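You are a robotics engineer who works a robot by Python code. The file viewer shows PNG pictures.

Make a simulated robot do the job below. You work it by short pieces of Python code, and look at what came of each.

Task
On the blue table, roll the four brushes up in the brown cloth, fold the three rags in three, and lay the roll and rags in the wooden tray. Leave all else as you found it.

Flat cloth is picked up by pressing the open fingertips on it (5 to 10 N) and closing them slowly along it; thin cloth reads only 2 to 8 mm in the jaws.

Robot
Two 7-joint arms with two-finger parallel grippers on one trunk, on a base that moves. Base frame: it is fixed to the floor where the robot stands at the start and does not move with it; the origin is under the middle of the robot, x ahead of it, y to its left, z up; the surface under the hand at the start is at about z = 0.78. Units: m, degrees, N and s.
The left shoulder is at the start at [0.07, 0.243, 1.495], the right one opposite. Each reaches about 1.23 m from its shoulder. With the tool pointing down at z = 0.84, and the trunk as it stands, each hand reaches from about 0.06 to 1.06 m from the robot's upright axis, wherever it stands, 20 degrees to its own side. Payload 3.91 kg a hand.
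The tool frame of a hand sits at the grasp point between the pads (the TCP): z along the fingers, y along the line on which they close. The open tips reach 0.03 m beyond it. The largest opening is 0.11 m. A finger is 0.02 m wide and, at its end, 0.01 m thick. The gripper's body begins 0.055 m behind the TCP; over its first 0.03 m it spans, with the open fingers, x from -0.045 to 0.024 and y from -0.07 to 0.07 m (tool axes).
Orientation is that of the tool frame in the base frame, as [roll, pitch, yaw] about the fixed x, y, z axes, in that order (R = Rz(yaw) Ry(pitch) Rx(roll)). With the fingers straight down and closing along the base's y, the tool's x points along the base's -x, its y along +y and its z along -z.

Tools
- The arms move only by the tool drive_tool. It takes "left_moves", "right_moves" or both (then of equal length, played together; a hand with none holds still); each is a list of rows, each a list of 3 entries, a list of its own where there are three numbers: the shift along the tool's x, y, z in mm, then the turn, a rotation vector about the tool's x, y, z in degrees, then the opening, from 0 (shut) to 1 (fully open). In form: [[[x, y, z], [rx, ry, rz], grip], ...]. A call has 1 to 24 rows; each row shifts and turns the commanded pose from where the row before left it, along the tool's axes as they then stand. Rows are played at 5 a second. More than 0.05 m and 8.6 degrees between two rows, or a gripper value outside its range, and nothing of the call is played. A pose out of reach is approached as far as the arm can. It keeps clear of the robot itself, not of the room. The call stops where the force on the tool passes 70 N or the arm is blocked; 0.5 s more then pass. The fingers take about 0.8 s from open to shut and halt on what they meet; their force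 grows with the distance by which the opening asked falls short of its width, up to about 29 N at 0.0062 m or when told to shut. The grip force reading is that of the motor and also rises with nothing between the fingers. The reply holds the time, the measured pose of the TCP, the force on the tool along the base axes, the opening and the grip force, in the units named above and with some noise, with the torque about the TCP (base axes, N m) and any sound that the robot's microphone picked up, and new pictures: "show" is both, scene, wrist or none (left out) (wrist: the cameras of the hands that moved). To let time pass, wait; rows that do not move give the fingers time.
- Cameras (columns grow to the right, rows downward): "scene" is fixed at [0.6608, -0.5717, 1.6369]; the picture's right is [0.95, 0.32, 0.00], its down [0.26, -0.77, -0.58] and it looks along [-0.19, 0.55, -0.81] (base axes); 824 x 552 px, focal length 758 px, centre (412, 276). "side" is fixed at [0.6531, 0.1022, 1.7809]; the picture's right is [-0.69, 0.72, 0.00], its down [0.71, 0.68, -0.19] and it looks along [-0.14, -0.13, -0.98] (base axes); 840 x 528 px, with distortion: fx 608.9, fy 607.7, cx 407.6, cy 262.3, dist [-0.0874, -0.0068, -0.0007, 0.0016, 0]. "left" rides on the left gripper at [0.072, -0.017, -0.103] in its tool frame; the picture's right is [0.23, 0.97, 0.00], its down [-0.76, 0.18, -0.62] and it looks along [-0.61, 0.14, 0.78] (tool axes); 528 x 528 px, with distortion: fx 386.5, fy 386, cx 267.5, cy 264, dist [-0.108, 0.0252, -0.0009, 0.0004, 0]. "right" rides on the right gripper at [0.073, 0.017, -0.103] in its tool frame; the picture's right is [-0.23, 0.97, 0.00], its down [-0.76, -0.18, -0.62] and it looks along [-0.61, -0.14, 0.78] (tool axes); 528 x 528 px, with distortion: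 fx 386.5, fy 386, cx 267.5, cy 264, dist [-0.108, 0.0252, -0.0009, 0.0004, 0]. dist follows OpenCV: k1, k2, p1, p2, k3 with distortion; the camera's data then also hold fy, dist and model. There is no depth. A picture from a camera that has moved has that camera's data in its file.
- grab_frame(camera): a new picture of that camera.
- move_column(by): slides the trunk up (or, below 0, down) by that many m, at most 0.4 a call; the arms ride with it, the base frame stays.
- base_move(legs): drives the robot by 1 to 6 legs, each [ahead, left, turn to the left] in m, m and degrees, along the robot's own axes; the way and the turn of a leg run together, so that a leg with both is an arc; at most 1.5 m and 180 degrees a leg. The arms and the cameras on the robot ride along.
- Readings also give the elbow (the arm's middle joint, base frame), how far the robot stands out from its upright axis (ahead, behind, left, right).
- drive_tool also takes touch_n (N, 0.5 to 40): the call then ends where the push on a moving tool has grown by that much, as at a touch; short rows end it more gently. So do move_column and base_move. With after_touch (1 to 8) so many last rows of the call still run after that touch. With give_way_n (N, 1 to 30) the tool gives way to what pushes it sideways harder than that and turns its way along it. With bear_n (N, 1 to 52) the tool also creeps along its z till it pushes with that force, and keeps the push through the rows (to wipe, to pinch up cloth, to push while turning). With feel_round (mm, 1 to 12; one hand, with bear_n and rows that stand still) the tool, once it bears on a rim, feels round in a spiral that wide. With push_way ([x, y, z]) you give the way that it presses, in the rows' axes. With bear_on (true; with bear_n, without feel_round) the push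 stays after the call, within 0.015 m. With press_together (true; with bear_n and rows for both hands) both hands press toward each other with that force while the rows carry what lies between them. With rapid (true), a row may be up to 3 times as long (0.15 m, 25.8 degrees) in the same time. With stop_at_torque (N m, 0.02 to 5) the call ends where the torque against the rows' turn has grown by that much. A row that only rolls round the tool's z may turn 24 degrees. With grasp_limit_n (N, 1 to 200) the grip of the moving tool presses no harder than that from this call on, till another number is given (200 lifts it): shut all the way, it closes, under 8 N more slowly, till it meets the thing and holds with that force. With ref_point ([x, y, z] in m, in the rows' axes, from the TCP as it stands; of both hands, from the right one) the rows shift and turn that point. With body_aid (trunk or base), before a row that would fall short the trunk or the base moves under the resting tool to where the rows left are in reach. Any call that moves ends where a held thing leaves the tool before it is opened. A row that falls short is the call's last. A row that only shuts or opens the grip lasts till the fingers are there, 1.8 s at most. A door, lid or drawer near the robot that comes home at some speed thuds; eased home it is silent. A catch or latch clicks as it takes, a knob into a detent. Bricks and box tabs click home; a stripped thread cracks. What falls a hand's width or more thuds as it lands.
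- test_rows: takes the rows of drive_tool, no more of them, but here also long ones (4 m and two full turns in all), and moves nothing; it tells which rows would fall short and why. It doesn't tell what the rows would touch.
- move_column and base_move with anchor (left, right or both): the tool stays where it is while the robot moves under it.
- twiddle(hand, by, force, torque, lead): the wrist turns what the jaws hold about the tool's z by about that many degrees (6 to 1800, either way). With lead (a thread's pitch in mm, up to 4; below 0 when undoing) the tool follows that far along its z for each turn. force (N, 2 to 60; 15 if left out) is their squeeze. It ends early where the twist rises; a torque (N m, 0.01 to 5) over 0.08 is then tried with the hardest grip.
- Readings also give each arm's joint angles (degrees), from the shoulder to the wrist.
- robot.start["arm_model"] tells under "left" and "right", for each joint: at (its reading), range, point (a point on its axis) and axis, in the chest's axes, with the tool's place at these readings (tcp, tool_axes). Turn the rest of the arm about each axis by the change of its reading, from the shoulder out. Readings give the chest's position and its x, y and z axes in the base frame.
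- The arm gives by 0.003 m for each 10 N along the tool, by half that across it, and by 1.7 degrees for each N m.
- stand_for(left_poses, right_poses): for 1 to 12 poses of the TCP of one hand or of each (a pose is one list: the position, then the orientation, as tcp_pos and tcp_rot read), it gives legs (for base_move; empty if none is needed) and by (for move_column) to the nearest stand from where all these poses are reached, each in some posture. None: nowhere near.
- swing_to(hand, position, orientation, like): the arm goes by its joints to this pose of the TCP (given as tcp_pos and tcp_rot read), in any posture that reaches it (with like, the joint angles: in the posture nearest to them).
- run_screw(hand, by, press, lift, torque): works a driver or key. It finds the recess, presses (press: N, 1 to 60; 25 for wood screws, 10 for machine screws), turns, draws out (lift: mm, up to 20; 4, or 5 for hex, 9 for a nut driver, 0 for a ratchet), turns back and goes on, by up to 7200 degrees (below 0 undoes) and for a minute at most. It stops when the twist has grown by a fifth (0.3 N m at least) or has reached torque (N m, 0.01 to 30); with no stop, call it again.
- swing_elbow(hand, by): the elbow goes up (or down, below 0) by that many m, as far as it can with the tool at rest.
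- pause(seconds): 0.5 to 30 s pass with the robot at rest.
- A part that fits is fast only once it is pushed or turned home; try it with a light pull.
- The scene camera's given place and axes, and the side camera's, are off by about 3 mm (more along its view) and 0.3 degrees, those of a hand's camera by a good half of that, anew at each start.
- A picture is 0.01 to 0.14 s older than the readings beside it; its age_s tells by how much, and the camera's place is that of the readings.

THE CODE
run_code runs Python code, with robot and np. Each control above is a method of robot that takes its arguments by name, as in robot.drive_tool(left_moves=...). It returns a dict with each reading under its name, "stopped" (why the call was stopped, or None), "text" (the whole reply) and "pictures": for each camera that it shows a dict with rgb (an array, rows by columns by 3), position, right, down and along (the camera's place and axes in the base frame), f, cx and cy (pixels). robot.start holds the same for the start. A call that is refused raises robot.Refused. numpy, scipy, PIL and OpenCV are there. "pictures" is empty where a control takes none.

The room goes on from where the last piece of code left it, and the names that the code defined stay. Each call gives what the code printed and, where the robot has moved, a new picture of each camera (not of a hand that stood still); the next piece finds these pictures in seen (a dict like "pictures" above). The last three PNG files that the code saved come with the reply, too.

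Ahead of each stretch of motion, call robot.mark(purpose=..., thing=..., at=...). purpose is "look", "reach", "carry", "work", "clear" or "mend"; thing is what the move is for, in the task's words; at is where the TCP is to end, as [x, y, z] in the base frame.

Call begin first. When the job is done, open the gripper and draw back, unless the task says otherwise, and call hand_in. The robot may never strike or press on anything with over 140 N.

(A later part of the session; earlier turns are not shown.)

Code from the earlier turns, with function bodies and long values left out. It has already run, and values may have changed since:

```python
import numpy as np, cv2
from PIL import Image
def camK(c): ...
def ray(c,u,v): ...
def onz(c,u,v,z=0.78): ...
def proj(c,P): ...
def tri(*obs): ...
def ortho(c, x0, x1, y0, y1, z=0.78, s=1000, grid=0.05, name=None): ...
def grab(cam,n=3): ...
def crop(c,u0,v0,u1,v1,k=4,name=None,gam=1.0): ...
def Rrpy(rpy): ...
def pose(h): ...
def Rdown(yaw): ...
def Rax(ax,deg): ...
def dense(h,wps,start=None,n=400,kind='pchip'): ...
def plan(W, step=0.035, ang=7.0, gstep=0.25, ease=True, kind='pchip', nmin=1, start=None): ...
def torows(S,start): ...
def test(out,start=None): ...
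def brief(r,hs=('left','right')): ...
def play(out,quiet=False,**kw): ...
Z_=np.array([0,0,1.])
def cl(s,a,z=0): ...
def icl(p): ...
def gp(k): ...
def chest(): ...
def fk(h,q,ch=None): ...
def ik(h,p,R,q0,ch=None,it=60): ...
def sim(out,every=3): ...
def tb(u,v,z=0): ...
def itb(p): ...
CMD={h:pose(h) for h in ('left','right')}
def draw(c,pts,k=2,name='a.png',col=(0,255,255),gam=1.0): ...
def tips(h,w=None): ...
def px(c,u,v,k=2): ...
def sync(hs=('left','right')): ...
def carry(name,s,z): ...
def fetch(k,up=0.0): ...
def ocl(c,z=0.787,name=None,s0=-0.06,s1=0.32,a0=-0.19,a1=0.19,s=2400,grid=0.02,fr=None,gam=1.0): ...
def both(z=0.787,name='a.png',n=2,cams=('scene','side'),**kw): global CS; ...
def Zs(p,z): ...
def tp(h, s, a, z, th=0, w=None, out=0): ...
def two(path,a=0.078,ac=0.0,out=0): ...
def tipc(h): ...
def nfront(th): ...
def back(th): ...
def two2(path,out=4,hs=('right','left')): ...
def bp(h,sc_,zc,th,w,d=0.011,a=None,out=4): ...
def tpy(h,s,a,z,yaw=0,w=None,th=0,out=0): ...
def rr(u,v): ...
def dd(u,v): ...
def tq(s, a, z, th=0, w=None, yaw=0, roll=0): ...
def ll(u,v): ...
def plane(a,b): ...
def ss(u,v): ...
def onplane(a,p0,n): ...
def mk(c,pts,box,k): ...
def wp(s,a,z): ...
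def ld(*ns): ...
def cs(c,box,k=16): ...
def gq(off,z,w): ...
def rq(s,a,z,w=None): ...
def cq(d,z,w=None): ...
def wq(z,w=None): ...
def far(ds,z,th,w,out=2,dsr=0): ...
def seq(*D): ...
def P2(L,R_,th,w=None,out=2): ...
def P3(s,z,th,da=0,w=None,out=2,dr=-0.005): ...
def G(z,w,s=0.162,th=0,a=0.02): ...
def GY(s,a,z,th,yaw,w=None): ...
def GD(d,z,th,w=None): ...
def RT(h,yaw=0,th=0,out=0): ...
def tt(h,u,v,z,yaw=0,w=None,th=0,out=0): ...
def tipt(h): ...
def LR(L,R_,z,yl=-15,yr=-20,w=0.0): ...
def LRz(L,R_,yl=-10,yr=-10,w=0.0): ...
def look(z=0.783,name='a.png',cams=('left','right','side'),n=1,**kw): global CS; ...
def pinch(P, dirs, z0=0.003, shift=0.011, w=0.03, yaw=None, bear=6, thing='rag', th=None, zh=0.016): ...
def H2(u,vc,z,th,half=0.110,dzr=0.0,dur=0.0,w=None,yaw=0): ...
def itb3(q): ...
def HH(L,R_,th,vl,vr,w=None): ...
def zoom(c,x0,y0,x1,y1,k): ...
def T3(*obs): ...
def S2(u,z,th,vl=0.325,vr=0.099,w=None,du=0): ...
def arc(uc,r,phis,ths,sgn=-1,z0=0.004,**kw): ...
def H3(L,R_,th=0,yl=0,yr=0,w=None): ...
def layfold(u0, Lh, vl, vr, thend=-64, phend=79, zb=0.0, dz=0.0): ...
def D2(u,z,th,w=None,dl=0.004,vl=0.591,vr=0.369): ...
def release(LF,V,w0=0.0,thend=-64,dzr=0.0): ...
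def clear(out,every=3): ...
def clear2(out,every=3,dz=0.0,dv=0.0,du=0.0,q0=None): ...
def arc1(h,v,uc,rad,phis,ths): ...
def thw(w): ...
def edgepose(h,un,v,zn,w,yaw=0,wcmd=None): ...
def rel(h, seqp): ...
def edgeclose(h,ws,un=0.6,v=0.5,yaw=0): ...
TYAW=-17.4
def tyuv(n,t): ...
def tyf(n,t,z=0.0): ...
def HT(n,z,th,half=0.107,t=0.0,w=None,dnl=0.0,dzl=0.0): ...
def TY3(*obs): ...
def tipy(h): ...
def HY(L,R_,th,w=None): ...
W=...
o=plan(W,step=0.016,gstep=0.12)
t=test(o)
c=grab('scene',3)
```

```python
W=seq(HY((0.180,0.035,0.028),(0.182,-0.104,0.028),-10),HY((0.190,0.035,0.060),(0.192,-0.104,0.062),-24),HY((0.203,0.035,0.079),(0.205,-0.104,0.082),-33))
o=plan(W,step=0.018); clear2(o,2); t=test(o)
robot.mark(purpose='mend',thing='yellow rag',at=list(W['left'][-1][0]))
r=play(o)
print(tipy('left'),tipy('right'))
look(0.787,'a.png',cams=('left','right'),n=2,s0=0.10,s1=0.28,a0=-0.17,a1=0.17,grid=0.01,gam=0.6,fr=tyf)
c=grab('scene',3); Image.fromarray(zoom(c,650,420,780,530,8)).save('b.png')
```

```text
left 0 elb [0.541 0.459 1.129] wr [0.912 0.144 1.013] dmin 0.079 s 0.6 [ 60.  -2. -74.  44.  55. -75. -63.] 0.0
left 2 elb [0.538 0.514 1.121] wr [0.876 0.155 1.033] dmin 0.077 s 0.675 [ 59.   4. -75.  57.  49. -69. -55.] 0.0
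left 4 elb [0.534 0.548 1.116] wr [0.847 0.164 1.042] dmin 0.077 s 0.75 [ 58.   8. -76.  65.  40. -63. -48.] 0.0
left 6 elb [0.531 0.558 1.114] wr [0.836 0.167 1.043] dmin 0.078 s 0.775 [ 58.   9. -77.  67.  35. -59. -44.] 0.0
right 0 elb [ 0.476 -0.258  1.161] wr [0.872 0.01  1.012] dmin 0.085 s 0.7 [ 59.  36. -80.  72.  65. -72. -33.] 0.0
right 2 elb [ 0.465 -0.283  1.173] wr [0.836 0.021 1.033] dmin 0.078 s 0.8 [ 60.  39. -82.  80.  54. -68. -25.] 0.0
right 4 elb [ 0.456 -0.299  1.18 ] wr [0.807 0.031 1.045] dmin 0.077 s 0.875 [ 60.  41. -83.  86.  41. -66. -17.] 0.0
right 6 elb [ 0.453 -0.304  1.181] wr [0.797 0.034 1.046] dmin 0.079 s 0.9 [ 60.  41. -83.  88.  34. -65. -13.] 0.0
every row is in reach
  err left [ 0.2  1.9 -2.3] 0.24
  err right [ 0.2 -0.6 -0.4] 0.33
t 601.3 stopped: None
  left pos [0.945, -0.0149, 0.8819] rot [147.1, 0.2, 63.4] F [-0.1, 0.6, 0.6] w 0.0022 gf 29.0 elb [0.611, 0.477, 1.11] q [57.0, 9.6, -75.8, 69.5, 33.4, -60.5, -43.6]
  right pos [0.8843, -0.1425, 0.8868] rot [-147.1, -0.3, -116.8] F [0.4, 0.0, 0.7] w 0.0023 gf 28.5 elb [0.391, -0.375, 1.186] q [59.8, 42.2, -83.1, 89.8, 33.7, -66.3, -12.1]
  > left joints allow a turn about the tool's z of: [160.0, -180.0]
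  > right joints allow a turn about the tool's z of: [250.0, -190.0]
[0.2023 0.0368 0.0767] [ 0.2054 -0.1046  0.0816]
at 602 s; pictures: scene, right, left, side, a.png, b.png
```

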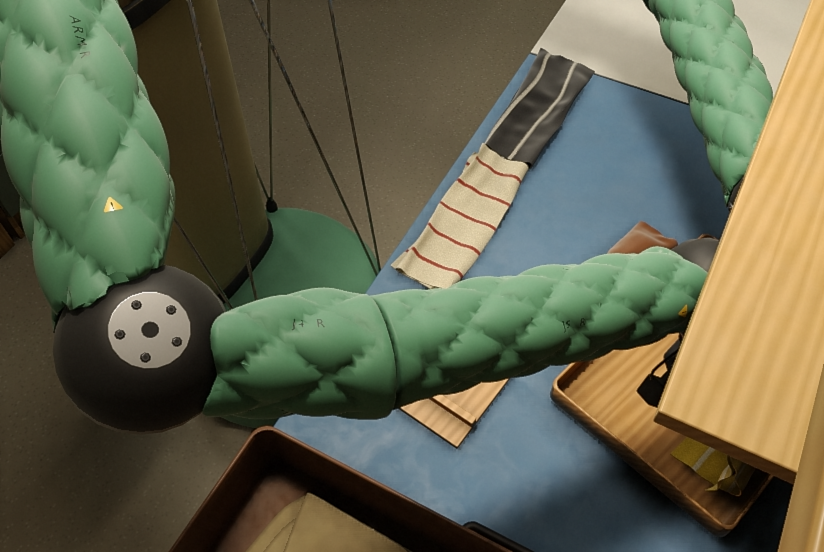

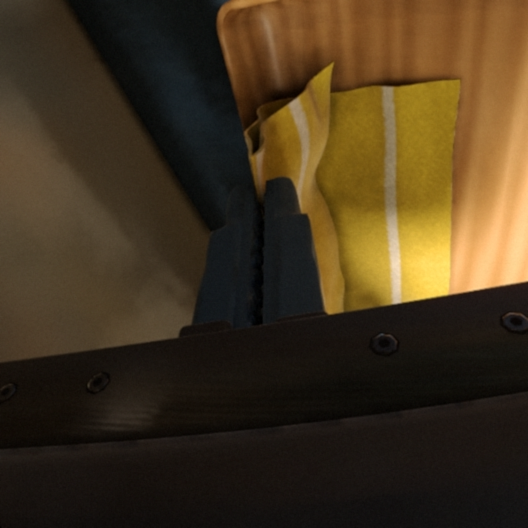

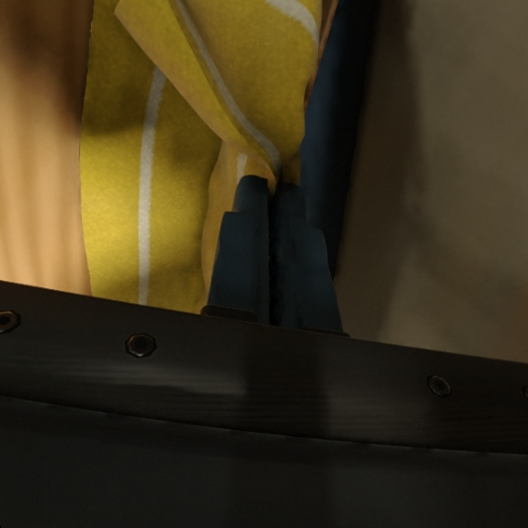

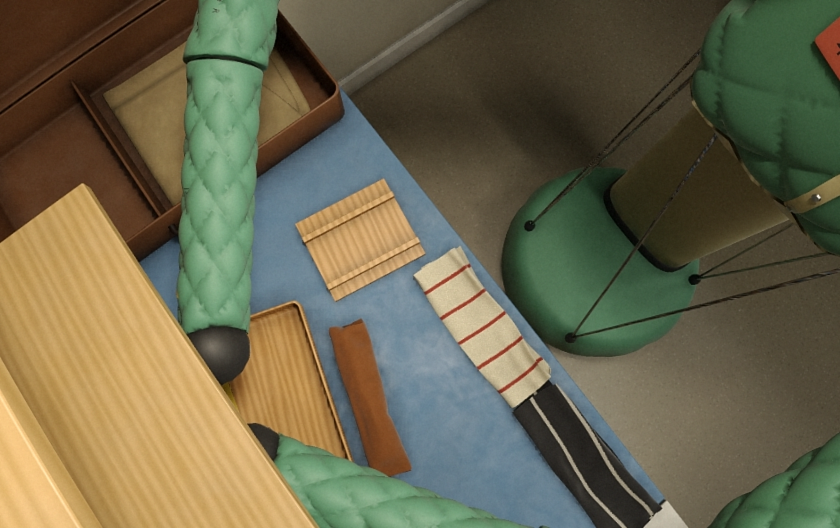

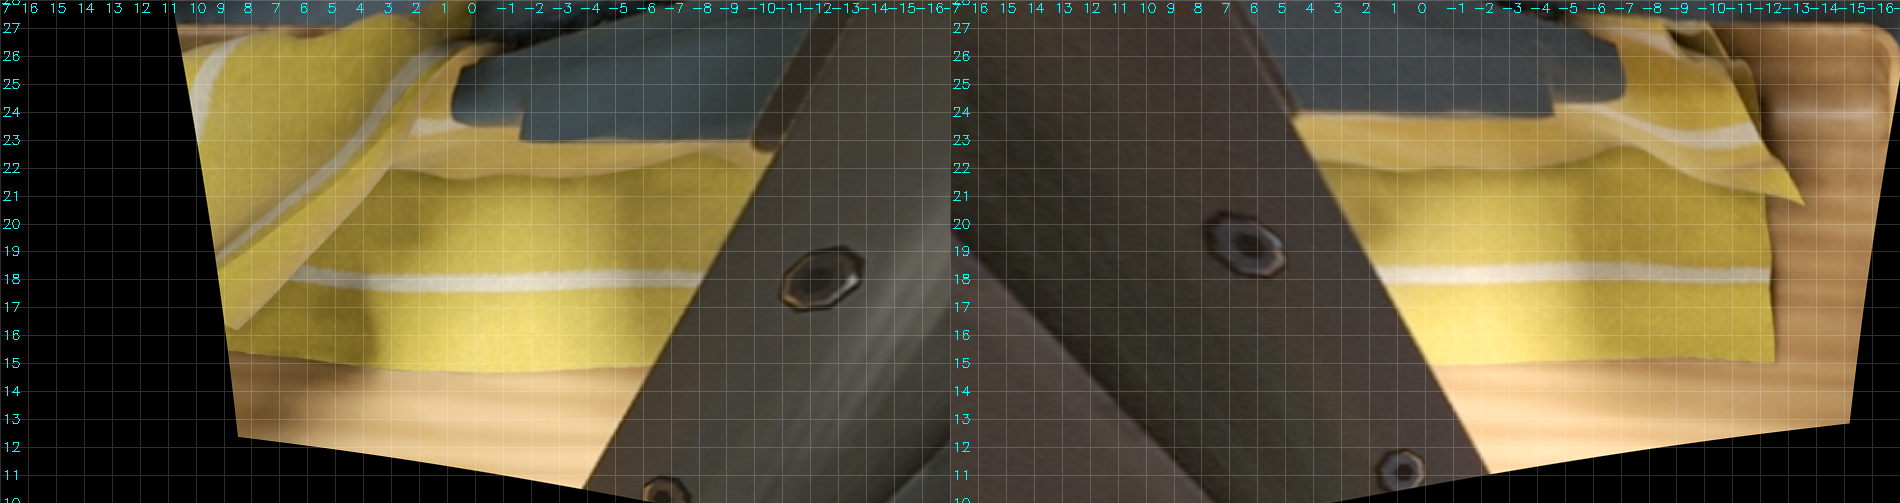

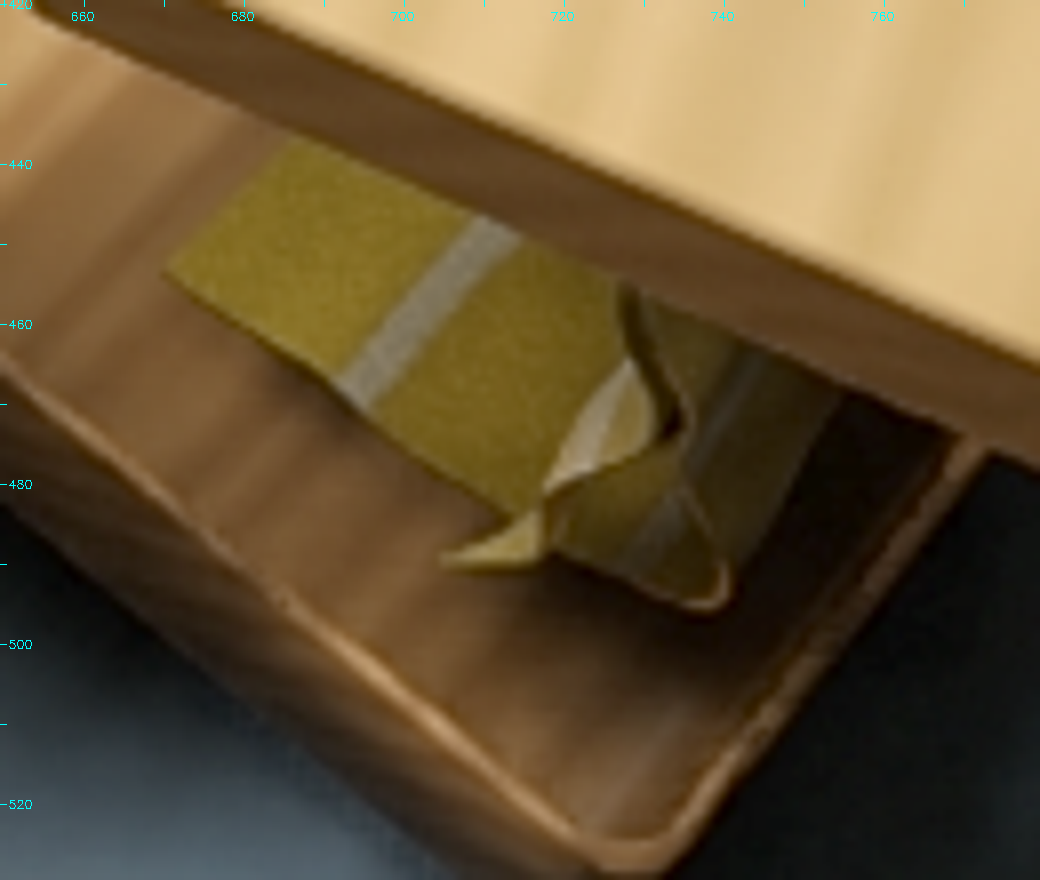

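```python
def YY(n,z,th,w=None): return HY((n,0.035,z-0.001),(n,-0.104,z),th,w)
W=seq(YY(0.238,0.082,-35),YY(0.232,0.076,-37),YY(0.205,0.073,-41),YY(0.178,0.058,-46),YY(0.162,0.037,-51),YY(0.157,0.0245,-53))
o=plan(W,step=0.016); clear2(o,3); t=test(o)
robot.mark(purpose='mend',thing='yellow rag',at=list(W['left'][-1][0]))
r=play(o)
print(tipy('left'),tipy('right'))
look(0.787,'a.png',cams=('left','right'),n=1,s0=0.10,s1=0.28,a0=-0.17,a1=0.17,grid=0.01,gam=0.6,fr=tyf)
```

```text
left 0 elb [0.535 0.543 1.116] wr [0.852 0.162 1.044] dmin 0.074 s 0.75 [ 58.   7. -76.  64.  35. -58. -46.] 0.0
left 3 elb [0.527 0.551 1.105] wr [0.838 0.167 1.025] dmin 0.094 s 0.75 [ 57.   8. -76.  65.  29. -54. -42.] 0.0
left 6 elb [0.501 0.592 1.075] wr [0.781 0.185 0.994] dmin 0.137 s 0.9 [ 52.  12. -77.  74.  17. -52. -34.] 0.0
left 9 elb [0.47  0.605 1.042] wr [0.742 0.197 0.943] dmin 0.196 s 0.925 [ 48.  14. -77.  76.   4. -48. -26.] 0.0
left 10 elb [0.467 0.605 1.038] wr [0.739 0.198 0.936] dmin 0.203 s 0.925 [ 47.  14. -77.  76.   2. -47. -26.] 0.0
right 0 elb [ 0.458 -0.298  1.181] wr [0.811 0.029 1.046] dmin 0.074 s 0.85 [ 60.  41. -83.  86.  35. -64. -14.] 0.0
right 3 elb [ 0.452 -0.299  1.172] wr [0.796 0.034 1.026] dmin 0.097 s 0.875 [ 59.  41. -84.  87.  27. -63.  -9.] 0.0
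right 6 elb [ 0.432 -0.31   1.155] wr [0.739 0.052 0.995] dmin 0.146 s 0.925 [ 55.  42. -85.  92.  15. -65.  -1.] 0.0
right 9 elb [ 0.417 -0.305  1.129] wr [0.701 0.064 0.944] dmin 0.207 s 0.9 [ 52.  42. -86.  93.   2. -66.   6.] 0.0
right 10 elb [ 0.416 -0.303  1.125] wr [0.698 0.065 0.937] dmin 0.214 s 0.9 [ 51.  41. -86.  93.   1. -66.   7.] 0.0
every row is in reach
  err left [ 0.1  1.6 -2. ] 0.0
  err right [ 0.1 -0.5 -0.6] 0.32
t 604.4 stopped: None
  left pos [0.897, 0.0089, 0.8196] rot [127.0, 0.0, 63.3] F [0.1, 0.4, 1.0] w 0.0022 gf 29.0 elb [0.556, 0.531, 1.036] q [46.8, 14.4, -76.5, 77.4, 1.7, -48.2, -25.2]
  right pos [0.8345, -0.1174, 0.822] rot [-127.1, -0.3, -116.7] F [0.7, -0.3, 1.5] w 0.0023 gf 29.1 elb [0.354, -0.368, 1.127] q [50.7, 42.0, -85.6, 94.1, 0.8, -66.5, 6.8]
  > left joints allow a turn about the tool's z of: [210.0, -130.0]
  > right joints allow a turn about the tool's z of: [240.0, -220.0]
[0.1563 0.0365 0.0215] [ 0.1572 -0.1045  0.0239]
at 604 s; pictures: scene, right, left, side, a.png
```

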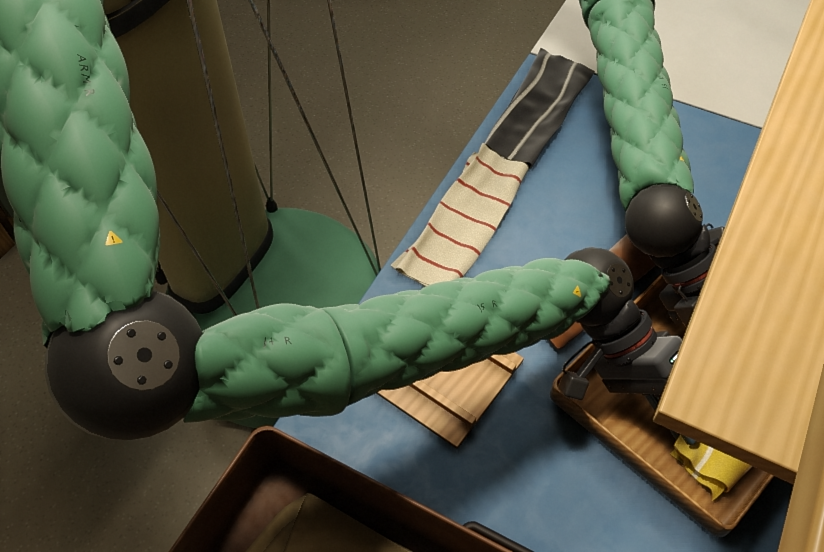

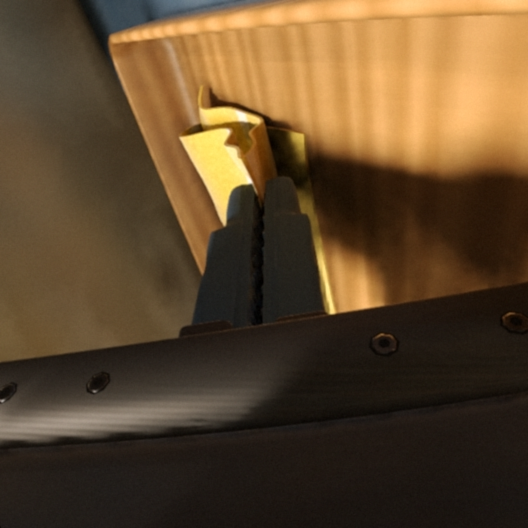

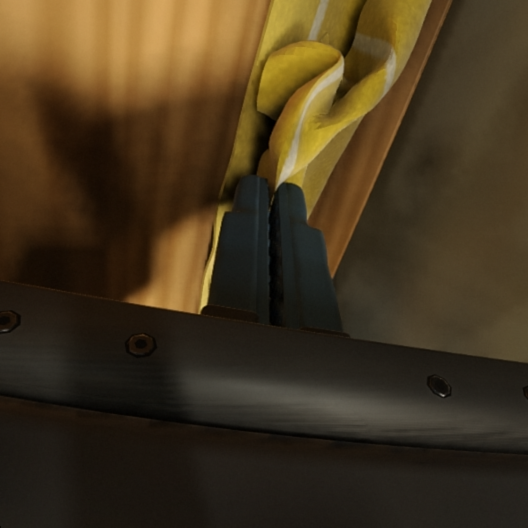

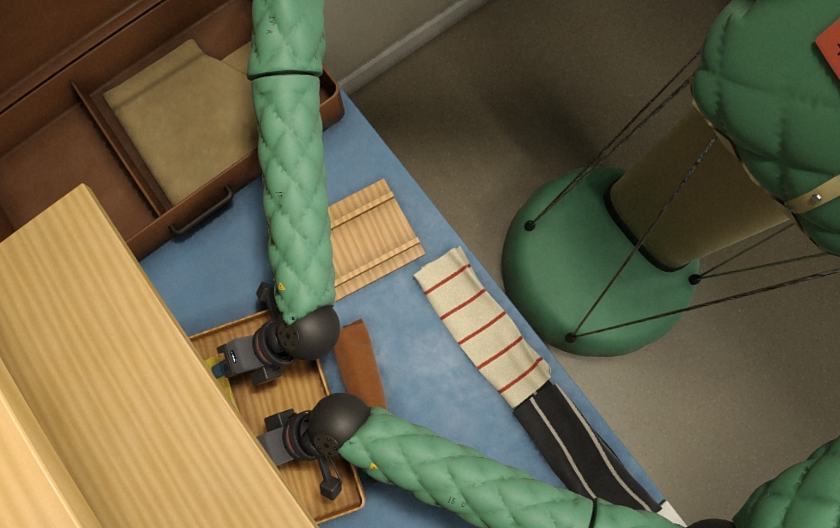

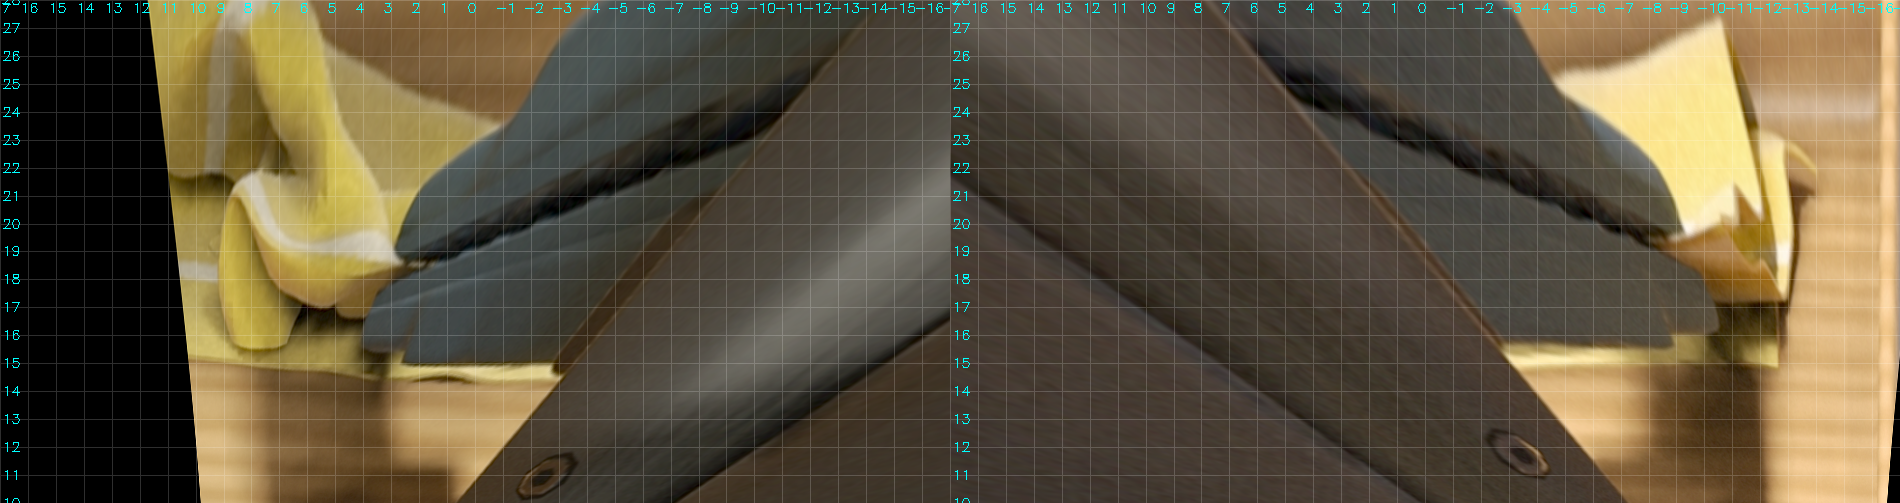

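```python
CS={k:grab(k,3) for k in ['left','right','side','scene']}
Image.fromarray(np.hstack([zoom(CS['left'],200,0,460,240,4),zoom(CS['right'],160,60,340,300,4)])).save('a.png')
Image.fromarray(zoom(CS['scene'],650,420,780,530,8)).save('b.png')
```

```text
at 604 s; pictures: a.png, b.png
```

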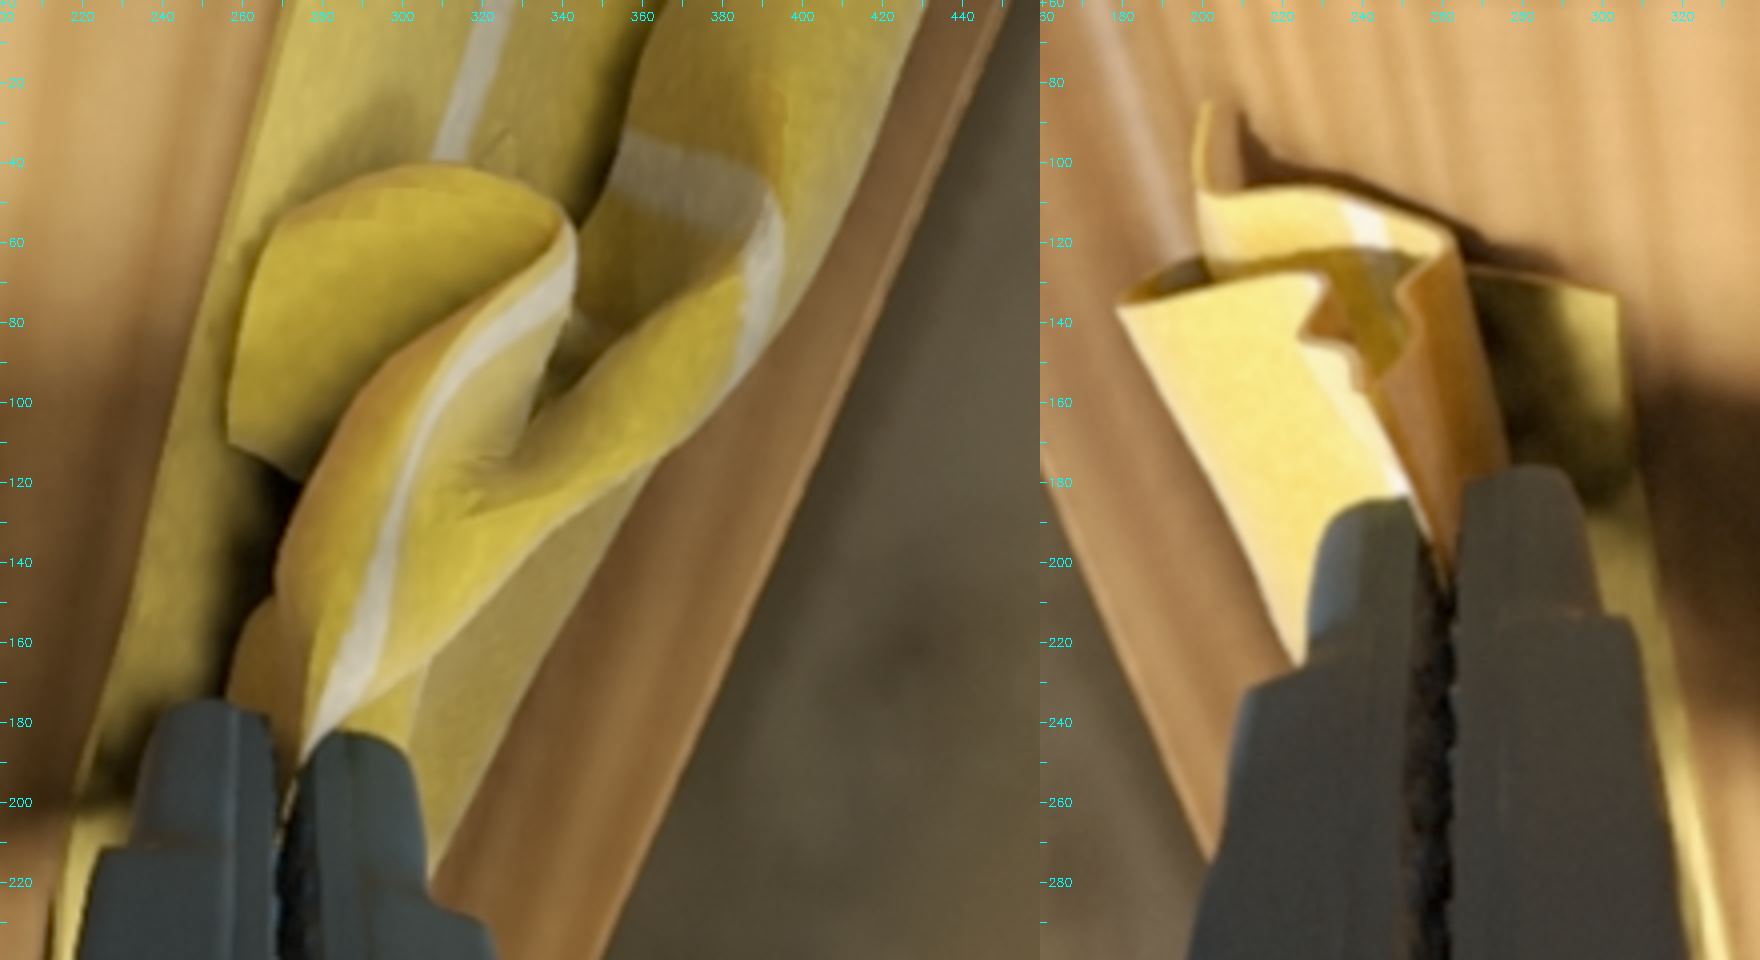

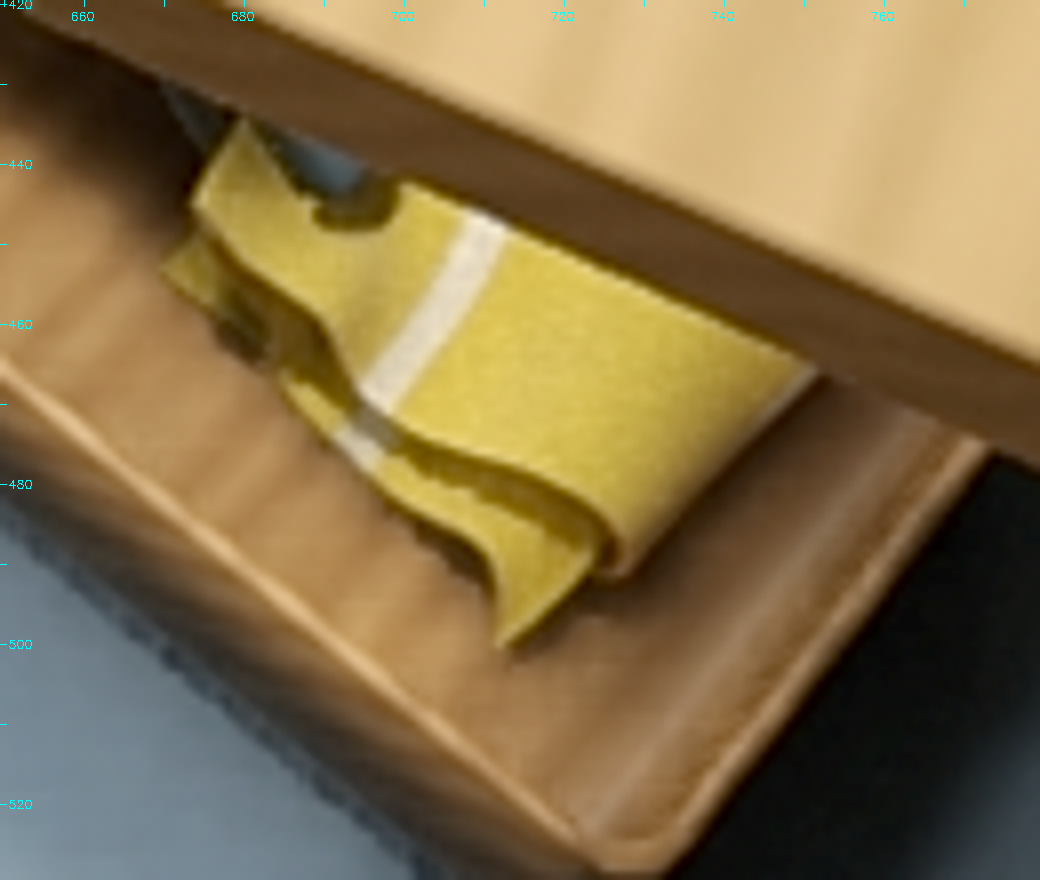

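```python
def L1(n,t,z,th,w=None): return tt('left',*tyuv(n,t),z,yaw=TYAW,th=th,w=w)
def R1(n,t,z,th,w=None): return tt('right',*tyuv(n,t),z,yaw=TYAW,th=th,w=w)
W={'left':[L1(0.163,0.035,0.027,-53,0.010),L1(0.171,0.040,0.032,-53,0.013),L1(0.172,0.075,0.033,-53,0.013),L1(0.170,0.110,0.032,-53,0.013)]}
o=plan(W,step=0.011,gstep=0.05)
robot.mark(purpose='mend',thing='yellow rag',at=list(W['left'][-1][0]))
r=play(o)
CS={k:grab(k,2) for k in ['left','right']}
Image.fromarray(np.hstack([zoom(CS['left'],200,40,460,320,3),zoom(CS['right'],120,40,380,320,3)])).save('a.png')
```

```text
err left [ 0.1  1.3 -2. ] 0.2
t 606.8 stopped: None
  left pos [0.9423, 0.0697, 0.8281] rot [127.2, 0.0, 63.3] F [0.1, 0.4, 0.6] w 0.0133 gf 0.1 elb [0.568, 0.572, 1.058] q [48.9, 19.0, -76.4, 77.1, 6.4, -44.1, -27.7]
  > left joints allow a turn about the tool's z of: [210.0, -140.0]
at 607 s; pictures: scene, left, side, a.png
```

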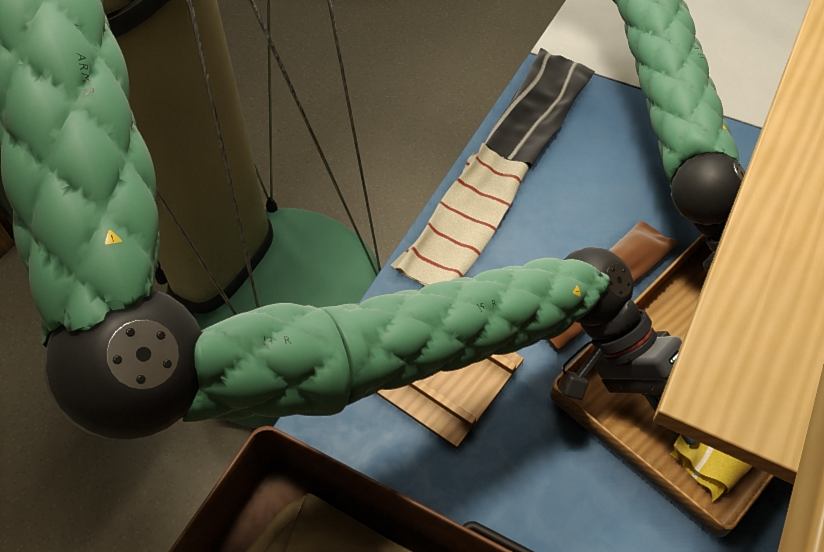

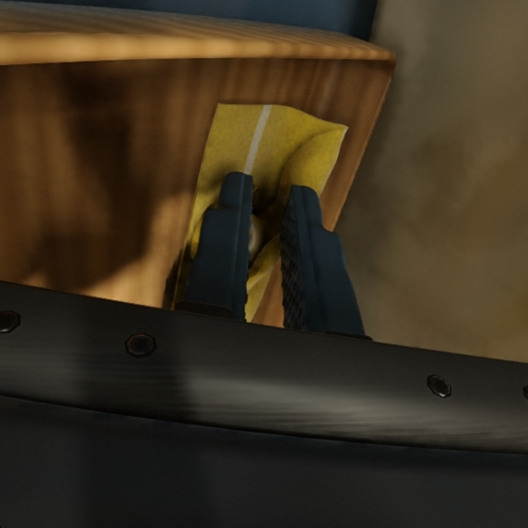

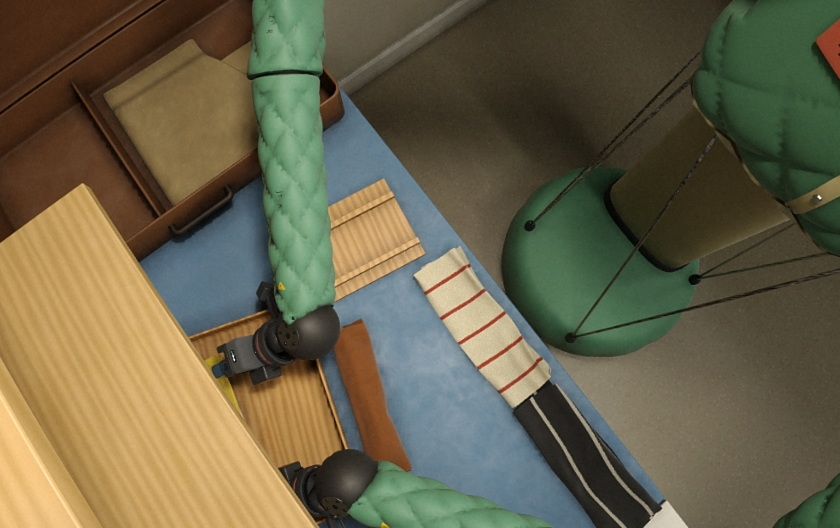

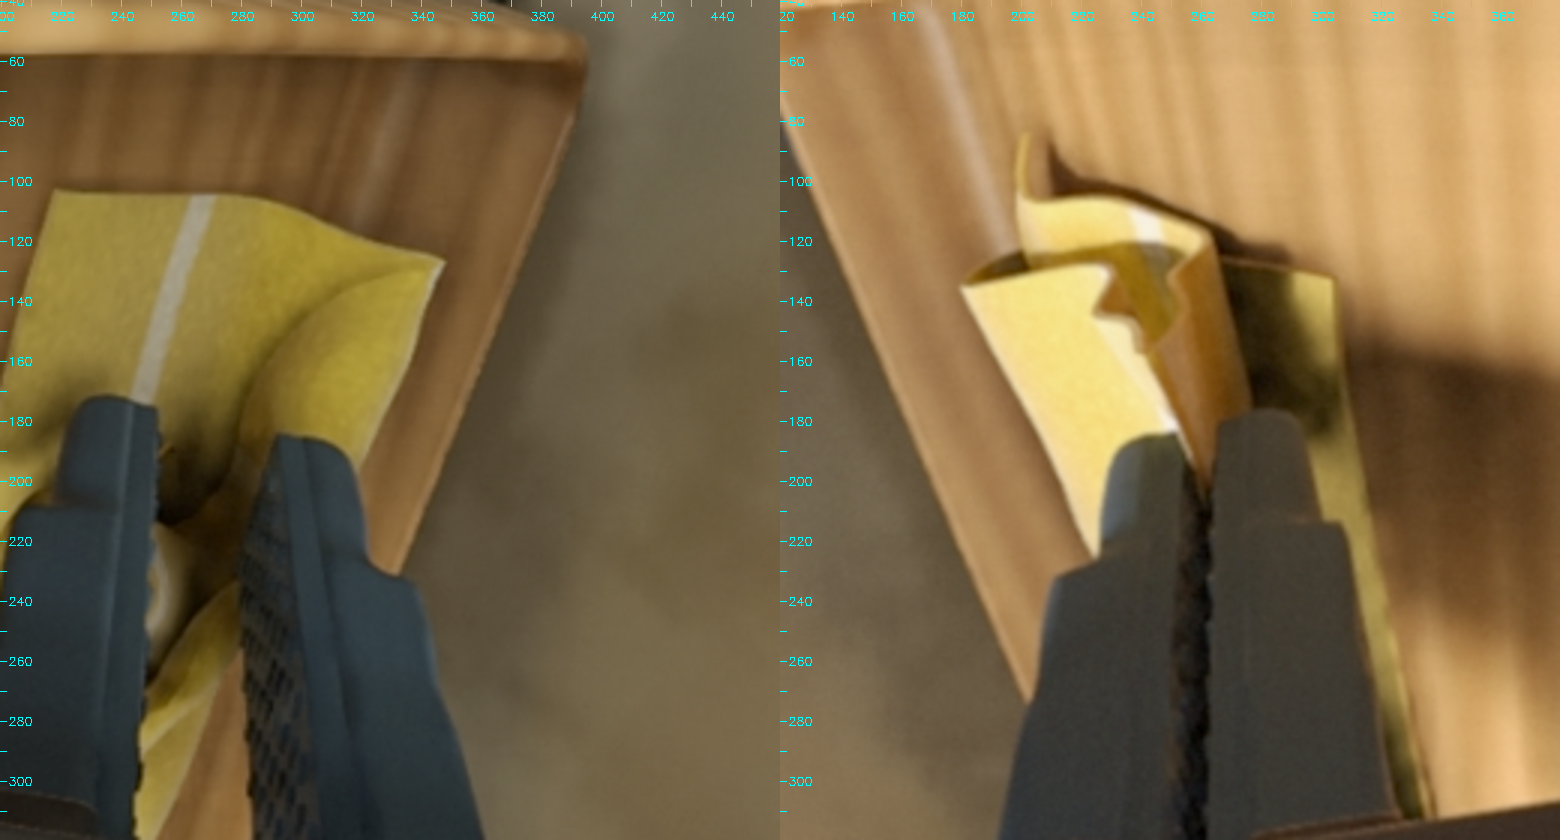

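```python
W={'left':[L1(0.158,0.100,0.052,-38,0.05),L1(0.160,0.085,0.058,-20,0.075)]}
o=plan(W,step=0.02,gstep=0.2); clear2(o,2)
robot.mark(purpose='look',thing='yellow rag',at=list(W['left'][-1][0]))
C0={'left':grab('left',3)}
r=play(o)
CS={k:grab(k,4) for k in ['left']}
Image.fromarray(np.hstack([zoom(CS['left'],160,40,420,320,3),ocl(CS['left'],0.795,s0=0.11,s1=0.28,a0=-0.02,a1=0.17,grid=0.01,fr=tyf,gam=0.7,s=840/0.17)[:840]])).save('a.png')
```

```text
left 0 elb [0.48  0.65  1.069] wr [0.777 0.262 0.96 ] dmin 0.168 s 0.85 [ 51.  18. -78.  76.  12. -46. -30.] 0.0
left 2 elb [0.506 0.643 1.101] wr [0.798 0.247 1.005] dmin 0.12 s 0.825 [ 55.  18. -80.  76.  29. -54. -38.] 0.0
left 4 elb [0.528 0.616 1.123] wr [0.831 0.228 1.035] dmin 0.084 s 0.775 [ 59.  15. -80.  72.  42. -62. -46.] 0.0
left 6 elb [0.538 0.593 1.132] wr [0.853 0.214 1.045] dmin 0.069 s 0.725 [ 60.  12. -80.  68.  49. -66. -50.] 0.0
  err left [ 0.2  2.  -1.5] 0.22
t 608.8 stopped: None
  left pos [0.9345, 0.0464, 0.8647] rot [160.0, 0.1, 63.5] F [-0.3, 0.4, 1.1] w 0.0753 gf 0.0 elb [0.623, 0.51, 1.129] q [59.3, 13.4, -78.5, 70.2, 47.2, -67.3, -48.8]
  > left joints allow a turn about the tool's z of: [130.0, -260.0]
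at 609 s; pictures: scene, left, side, a.png
```

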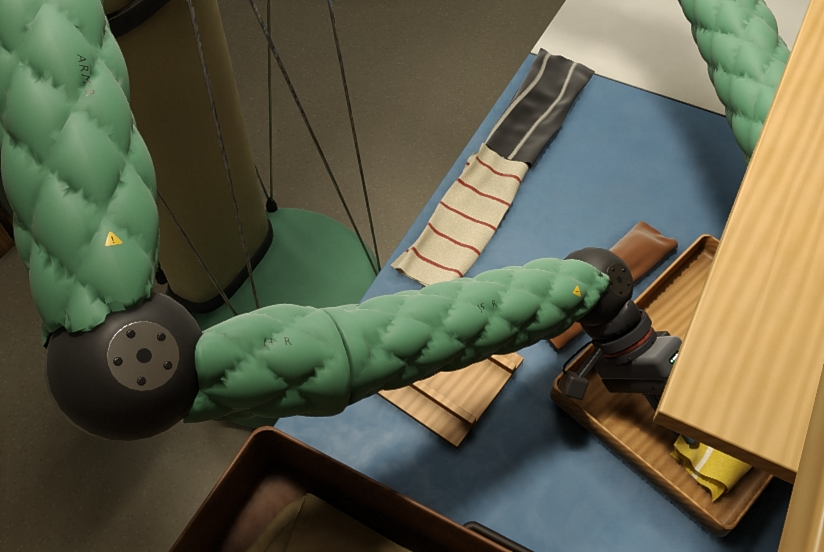

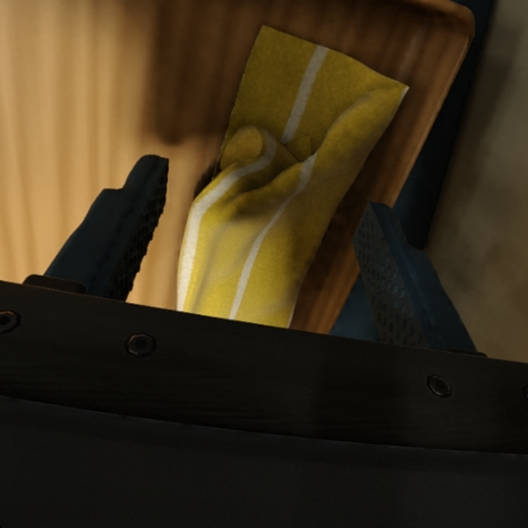

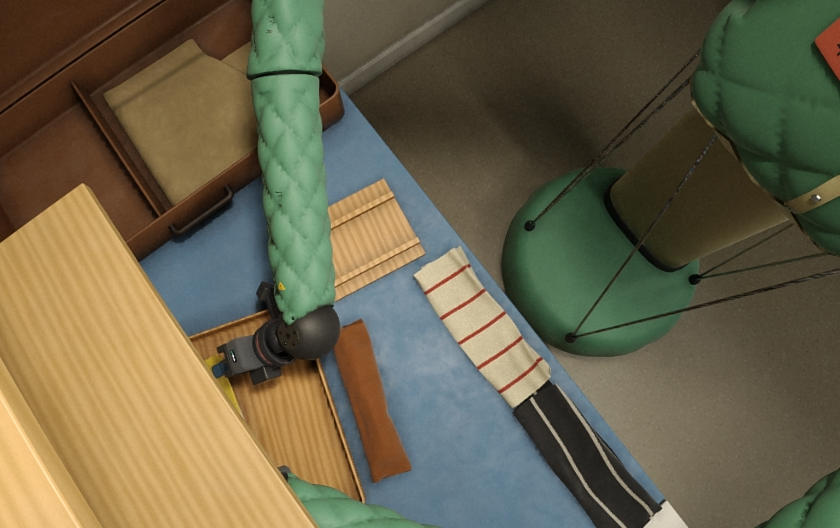

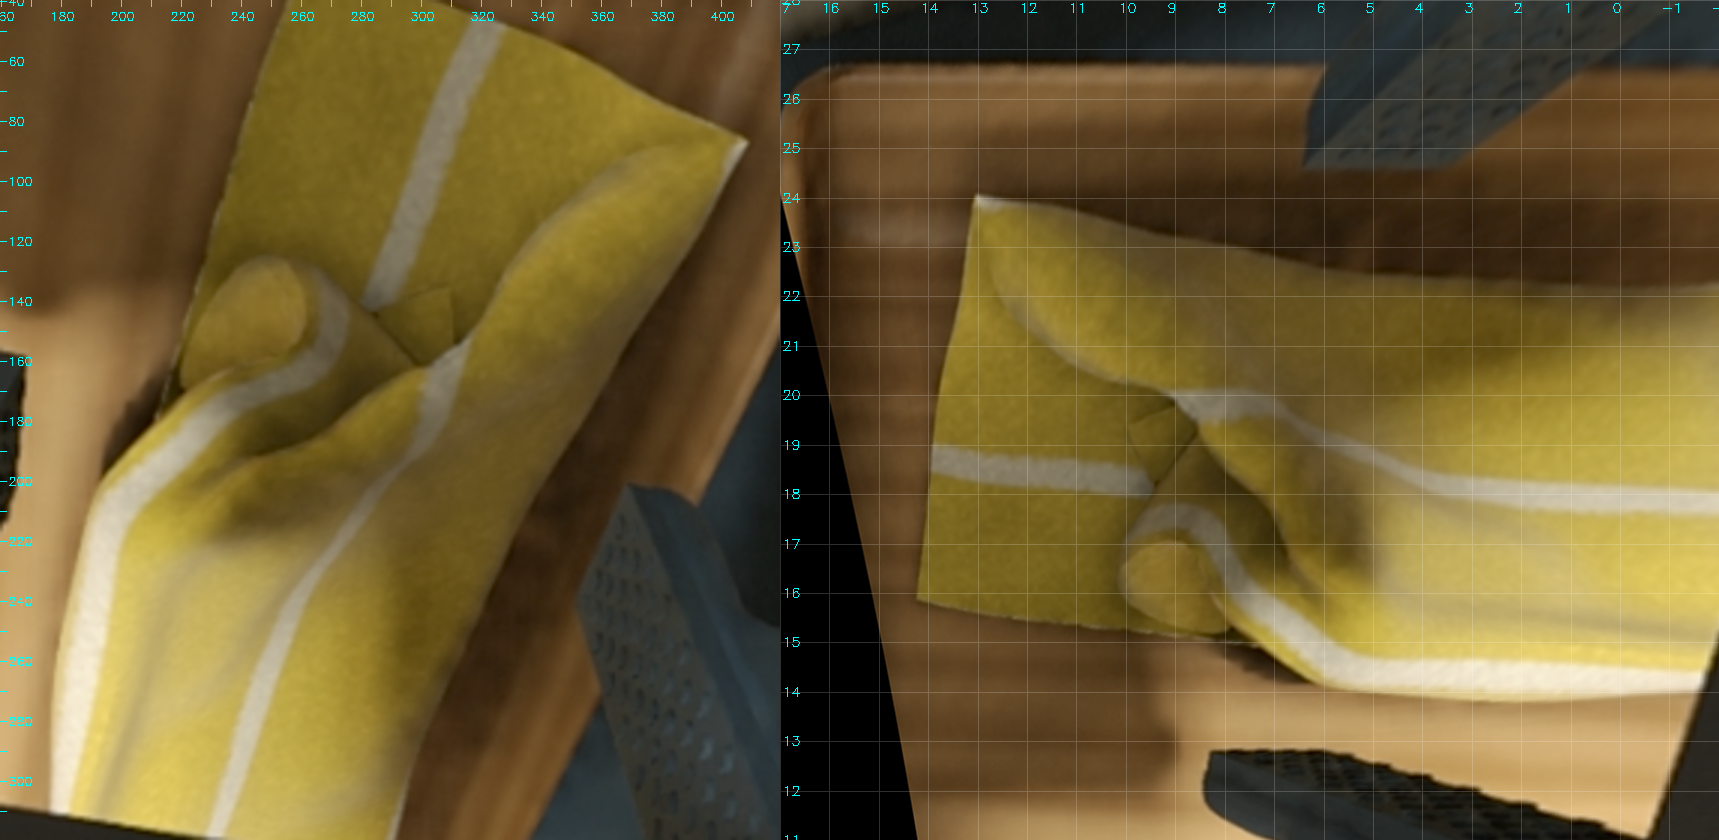

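```python
C1={'left':CS['left']}
def LN(n,t,z,th,w):   # pose from the near (lower) finger's pad edge
    a=np.radians(-th); return L1(n+w/2*np.cos(a),t,z+w/2*np.sin(a),th,w)
W={'left':[LN(0.128,0.083,0.030,-38,0.062),LN(0.132,0.080,0.022,-50,0.05)]}
o=plan(W,step=0.02,gstep=0.2); clear2(o,2)
robot.mark(purpose='mend',thing='yellow rag',at=list(W['left'][-1][0]))
r=play(o)
CS={k:grab(k,4) for k in ['left']}
Image.fromarray(np.hstack([zoom(C1['left'],170,90,350,260,5),zoom(CS['left'],180,60,360,230,5)])).save('a.png')
```

```text
left 0 elb [0.53  0.603 1.123] wr [0.839 0.219 1.038] dmin 0.08 s 0.775 [ 59.  14. -79.  70.  44. -64. -48.] 0.0
left 2 elb [0.509 0.633 1.1  ] wr [0.793 0.231 1.007] dmin 0.12 s 0.85 [ 55.  17. -80.  76.  30. -56. -38.] 0.0
left 4 elb [0.484 0.647 1.073] wr [0.757 0.24  0.971] dmin 0.164 s 0.9 [ 51.  18. -79.  79.  14. -50. -29.] 0.0
left 5 elb [0.479 0.648 1.066] wr [0.751 0.241 0.963] dmin 0.174 s 0.9 [ 50.  18. -79.  79.  10. -48. -27.] 0.0
  err left [ 0.2  2.3 -1.8] 0.22
t 610.9 stopped: None
  left pos [0.9102, 0.0533, 0.8386] rot [130.2, 0.0, 63.2] F [0.1, 0.7, 0.8] w 0.0501 gf 0.1 elb [0.574, 0.572, 1.066] q [50.1, 19.1, -78.8, 81.1, 9.4, -49.3, -27.2]
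  > left joints allow a turn about the tool's z of: [210.0, -150.0]
at 611 s; pictures: scene, left, side, a.png
```

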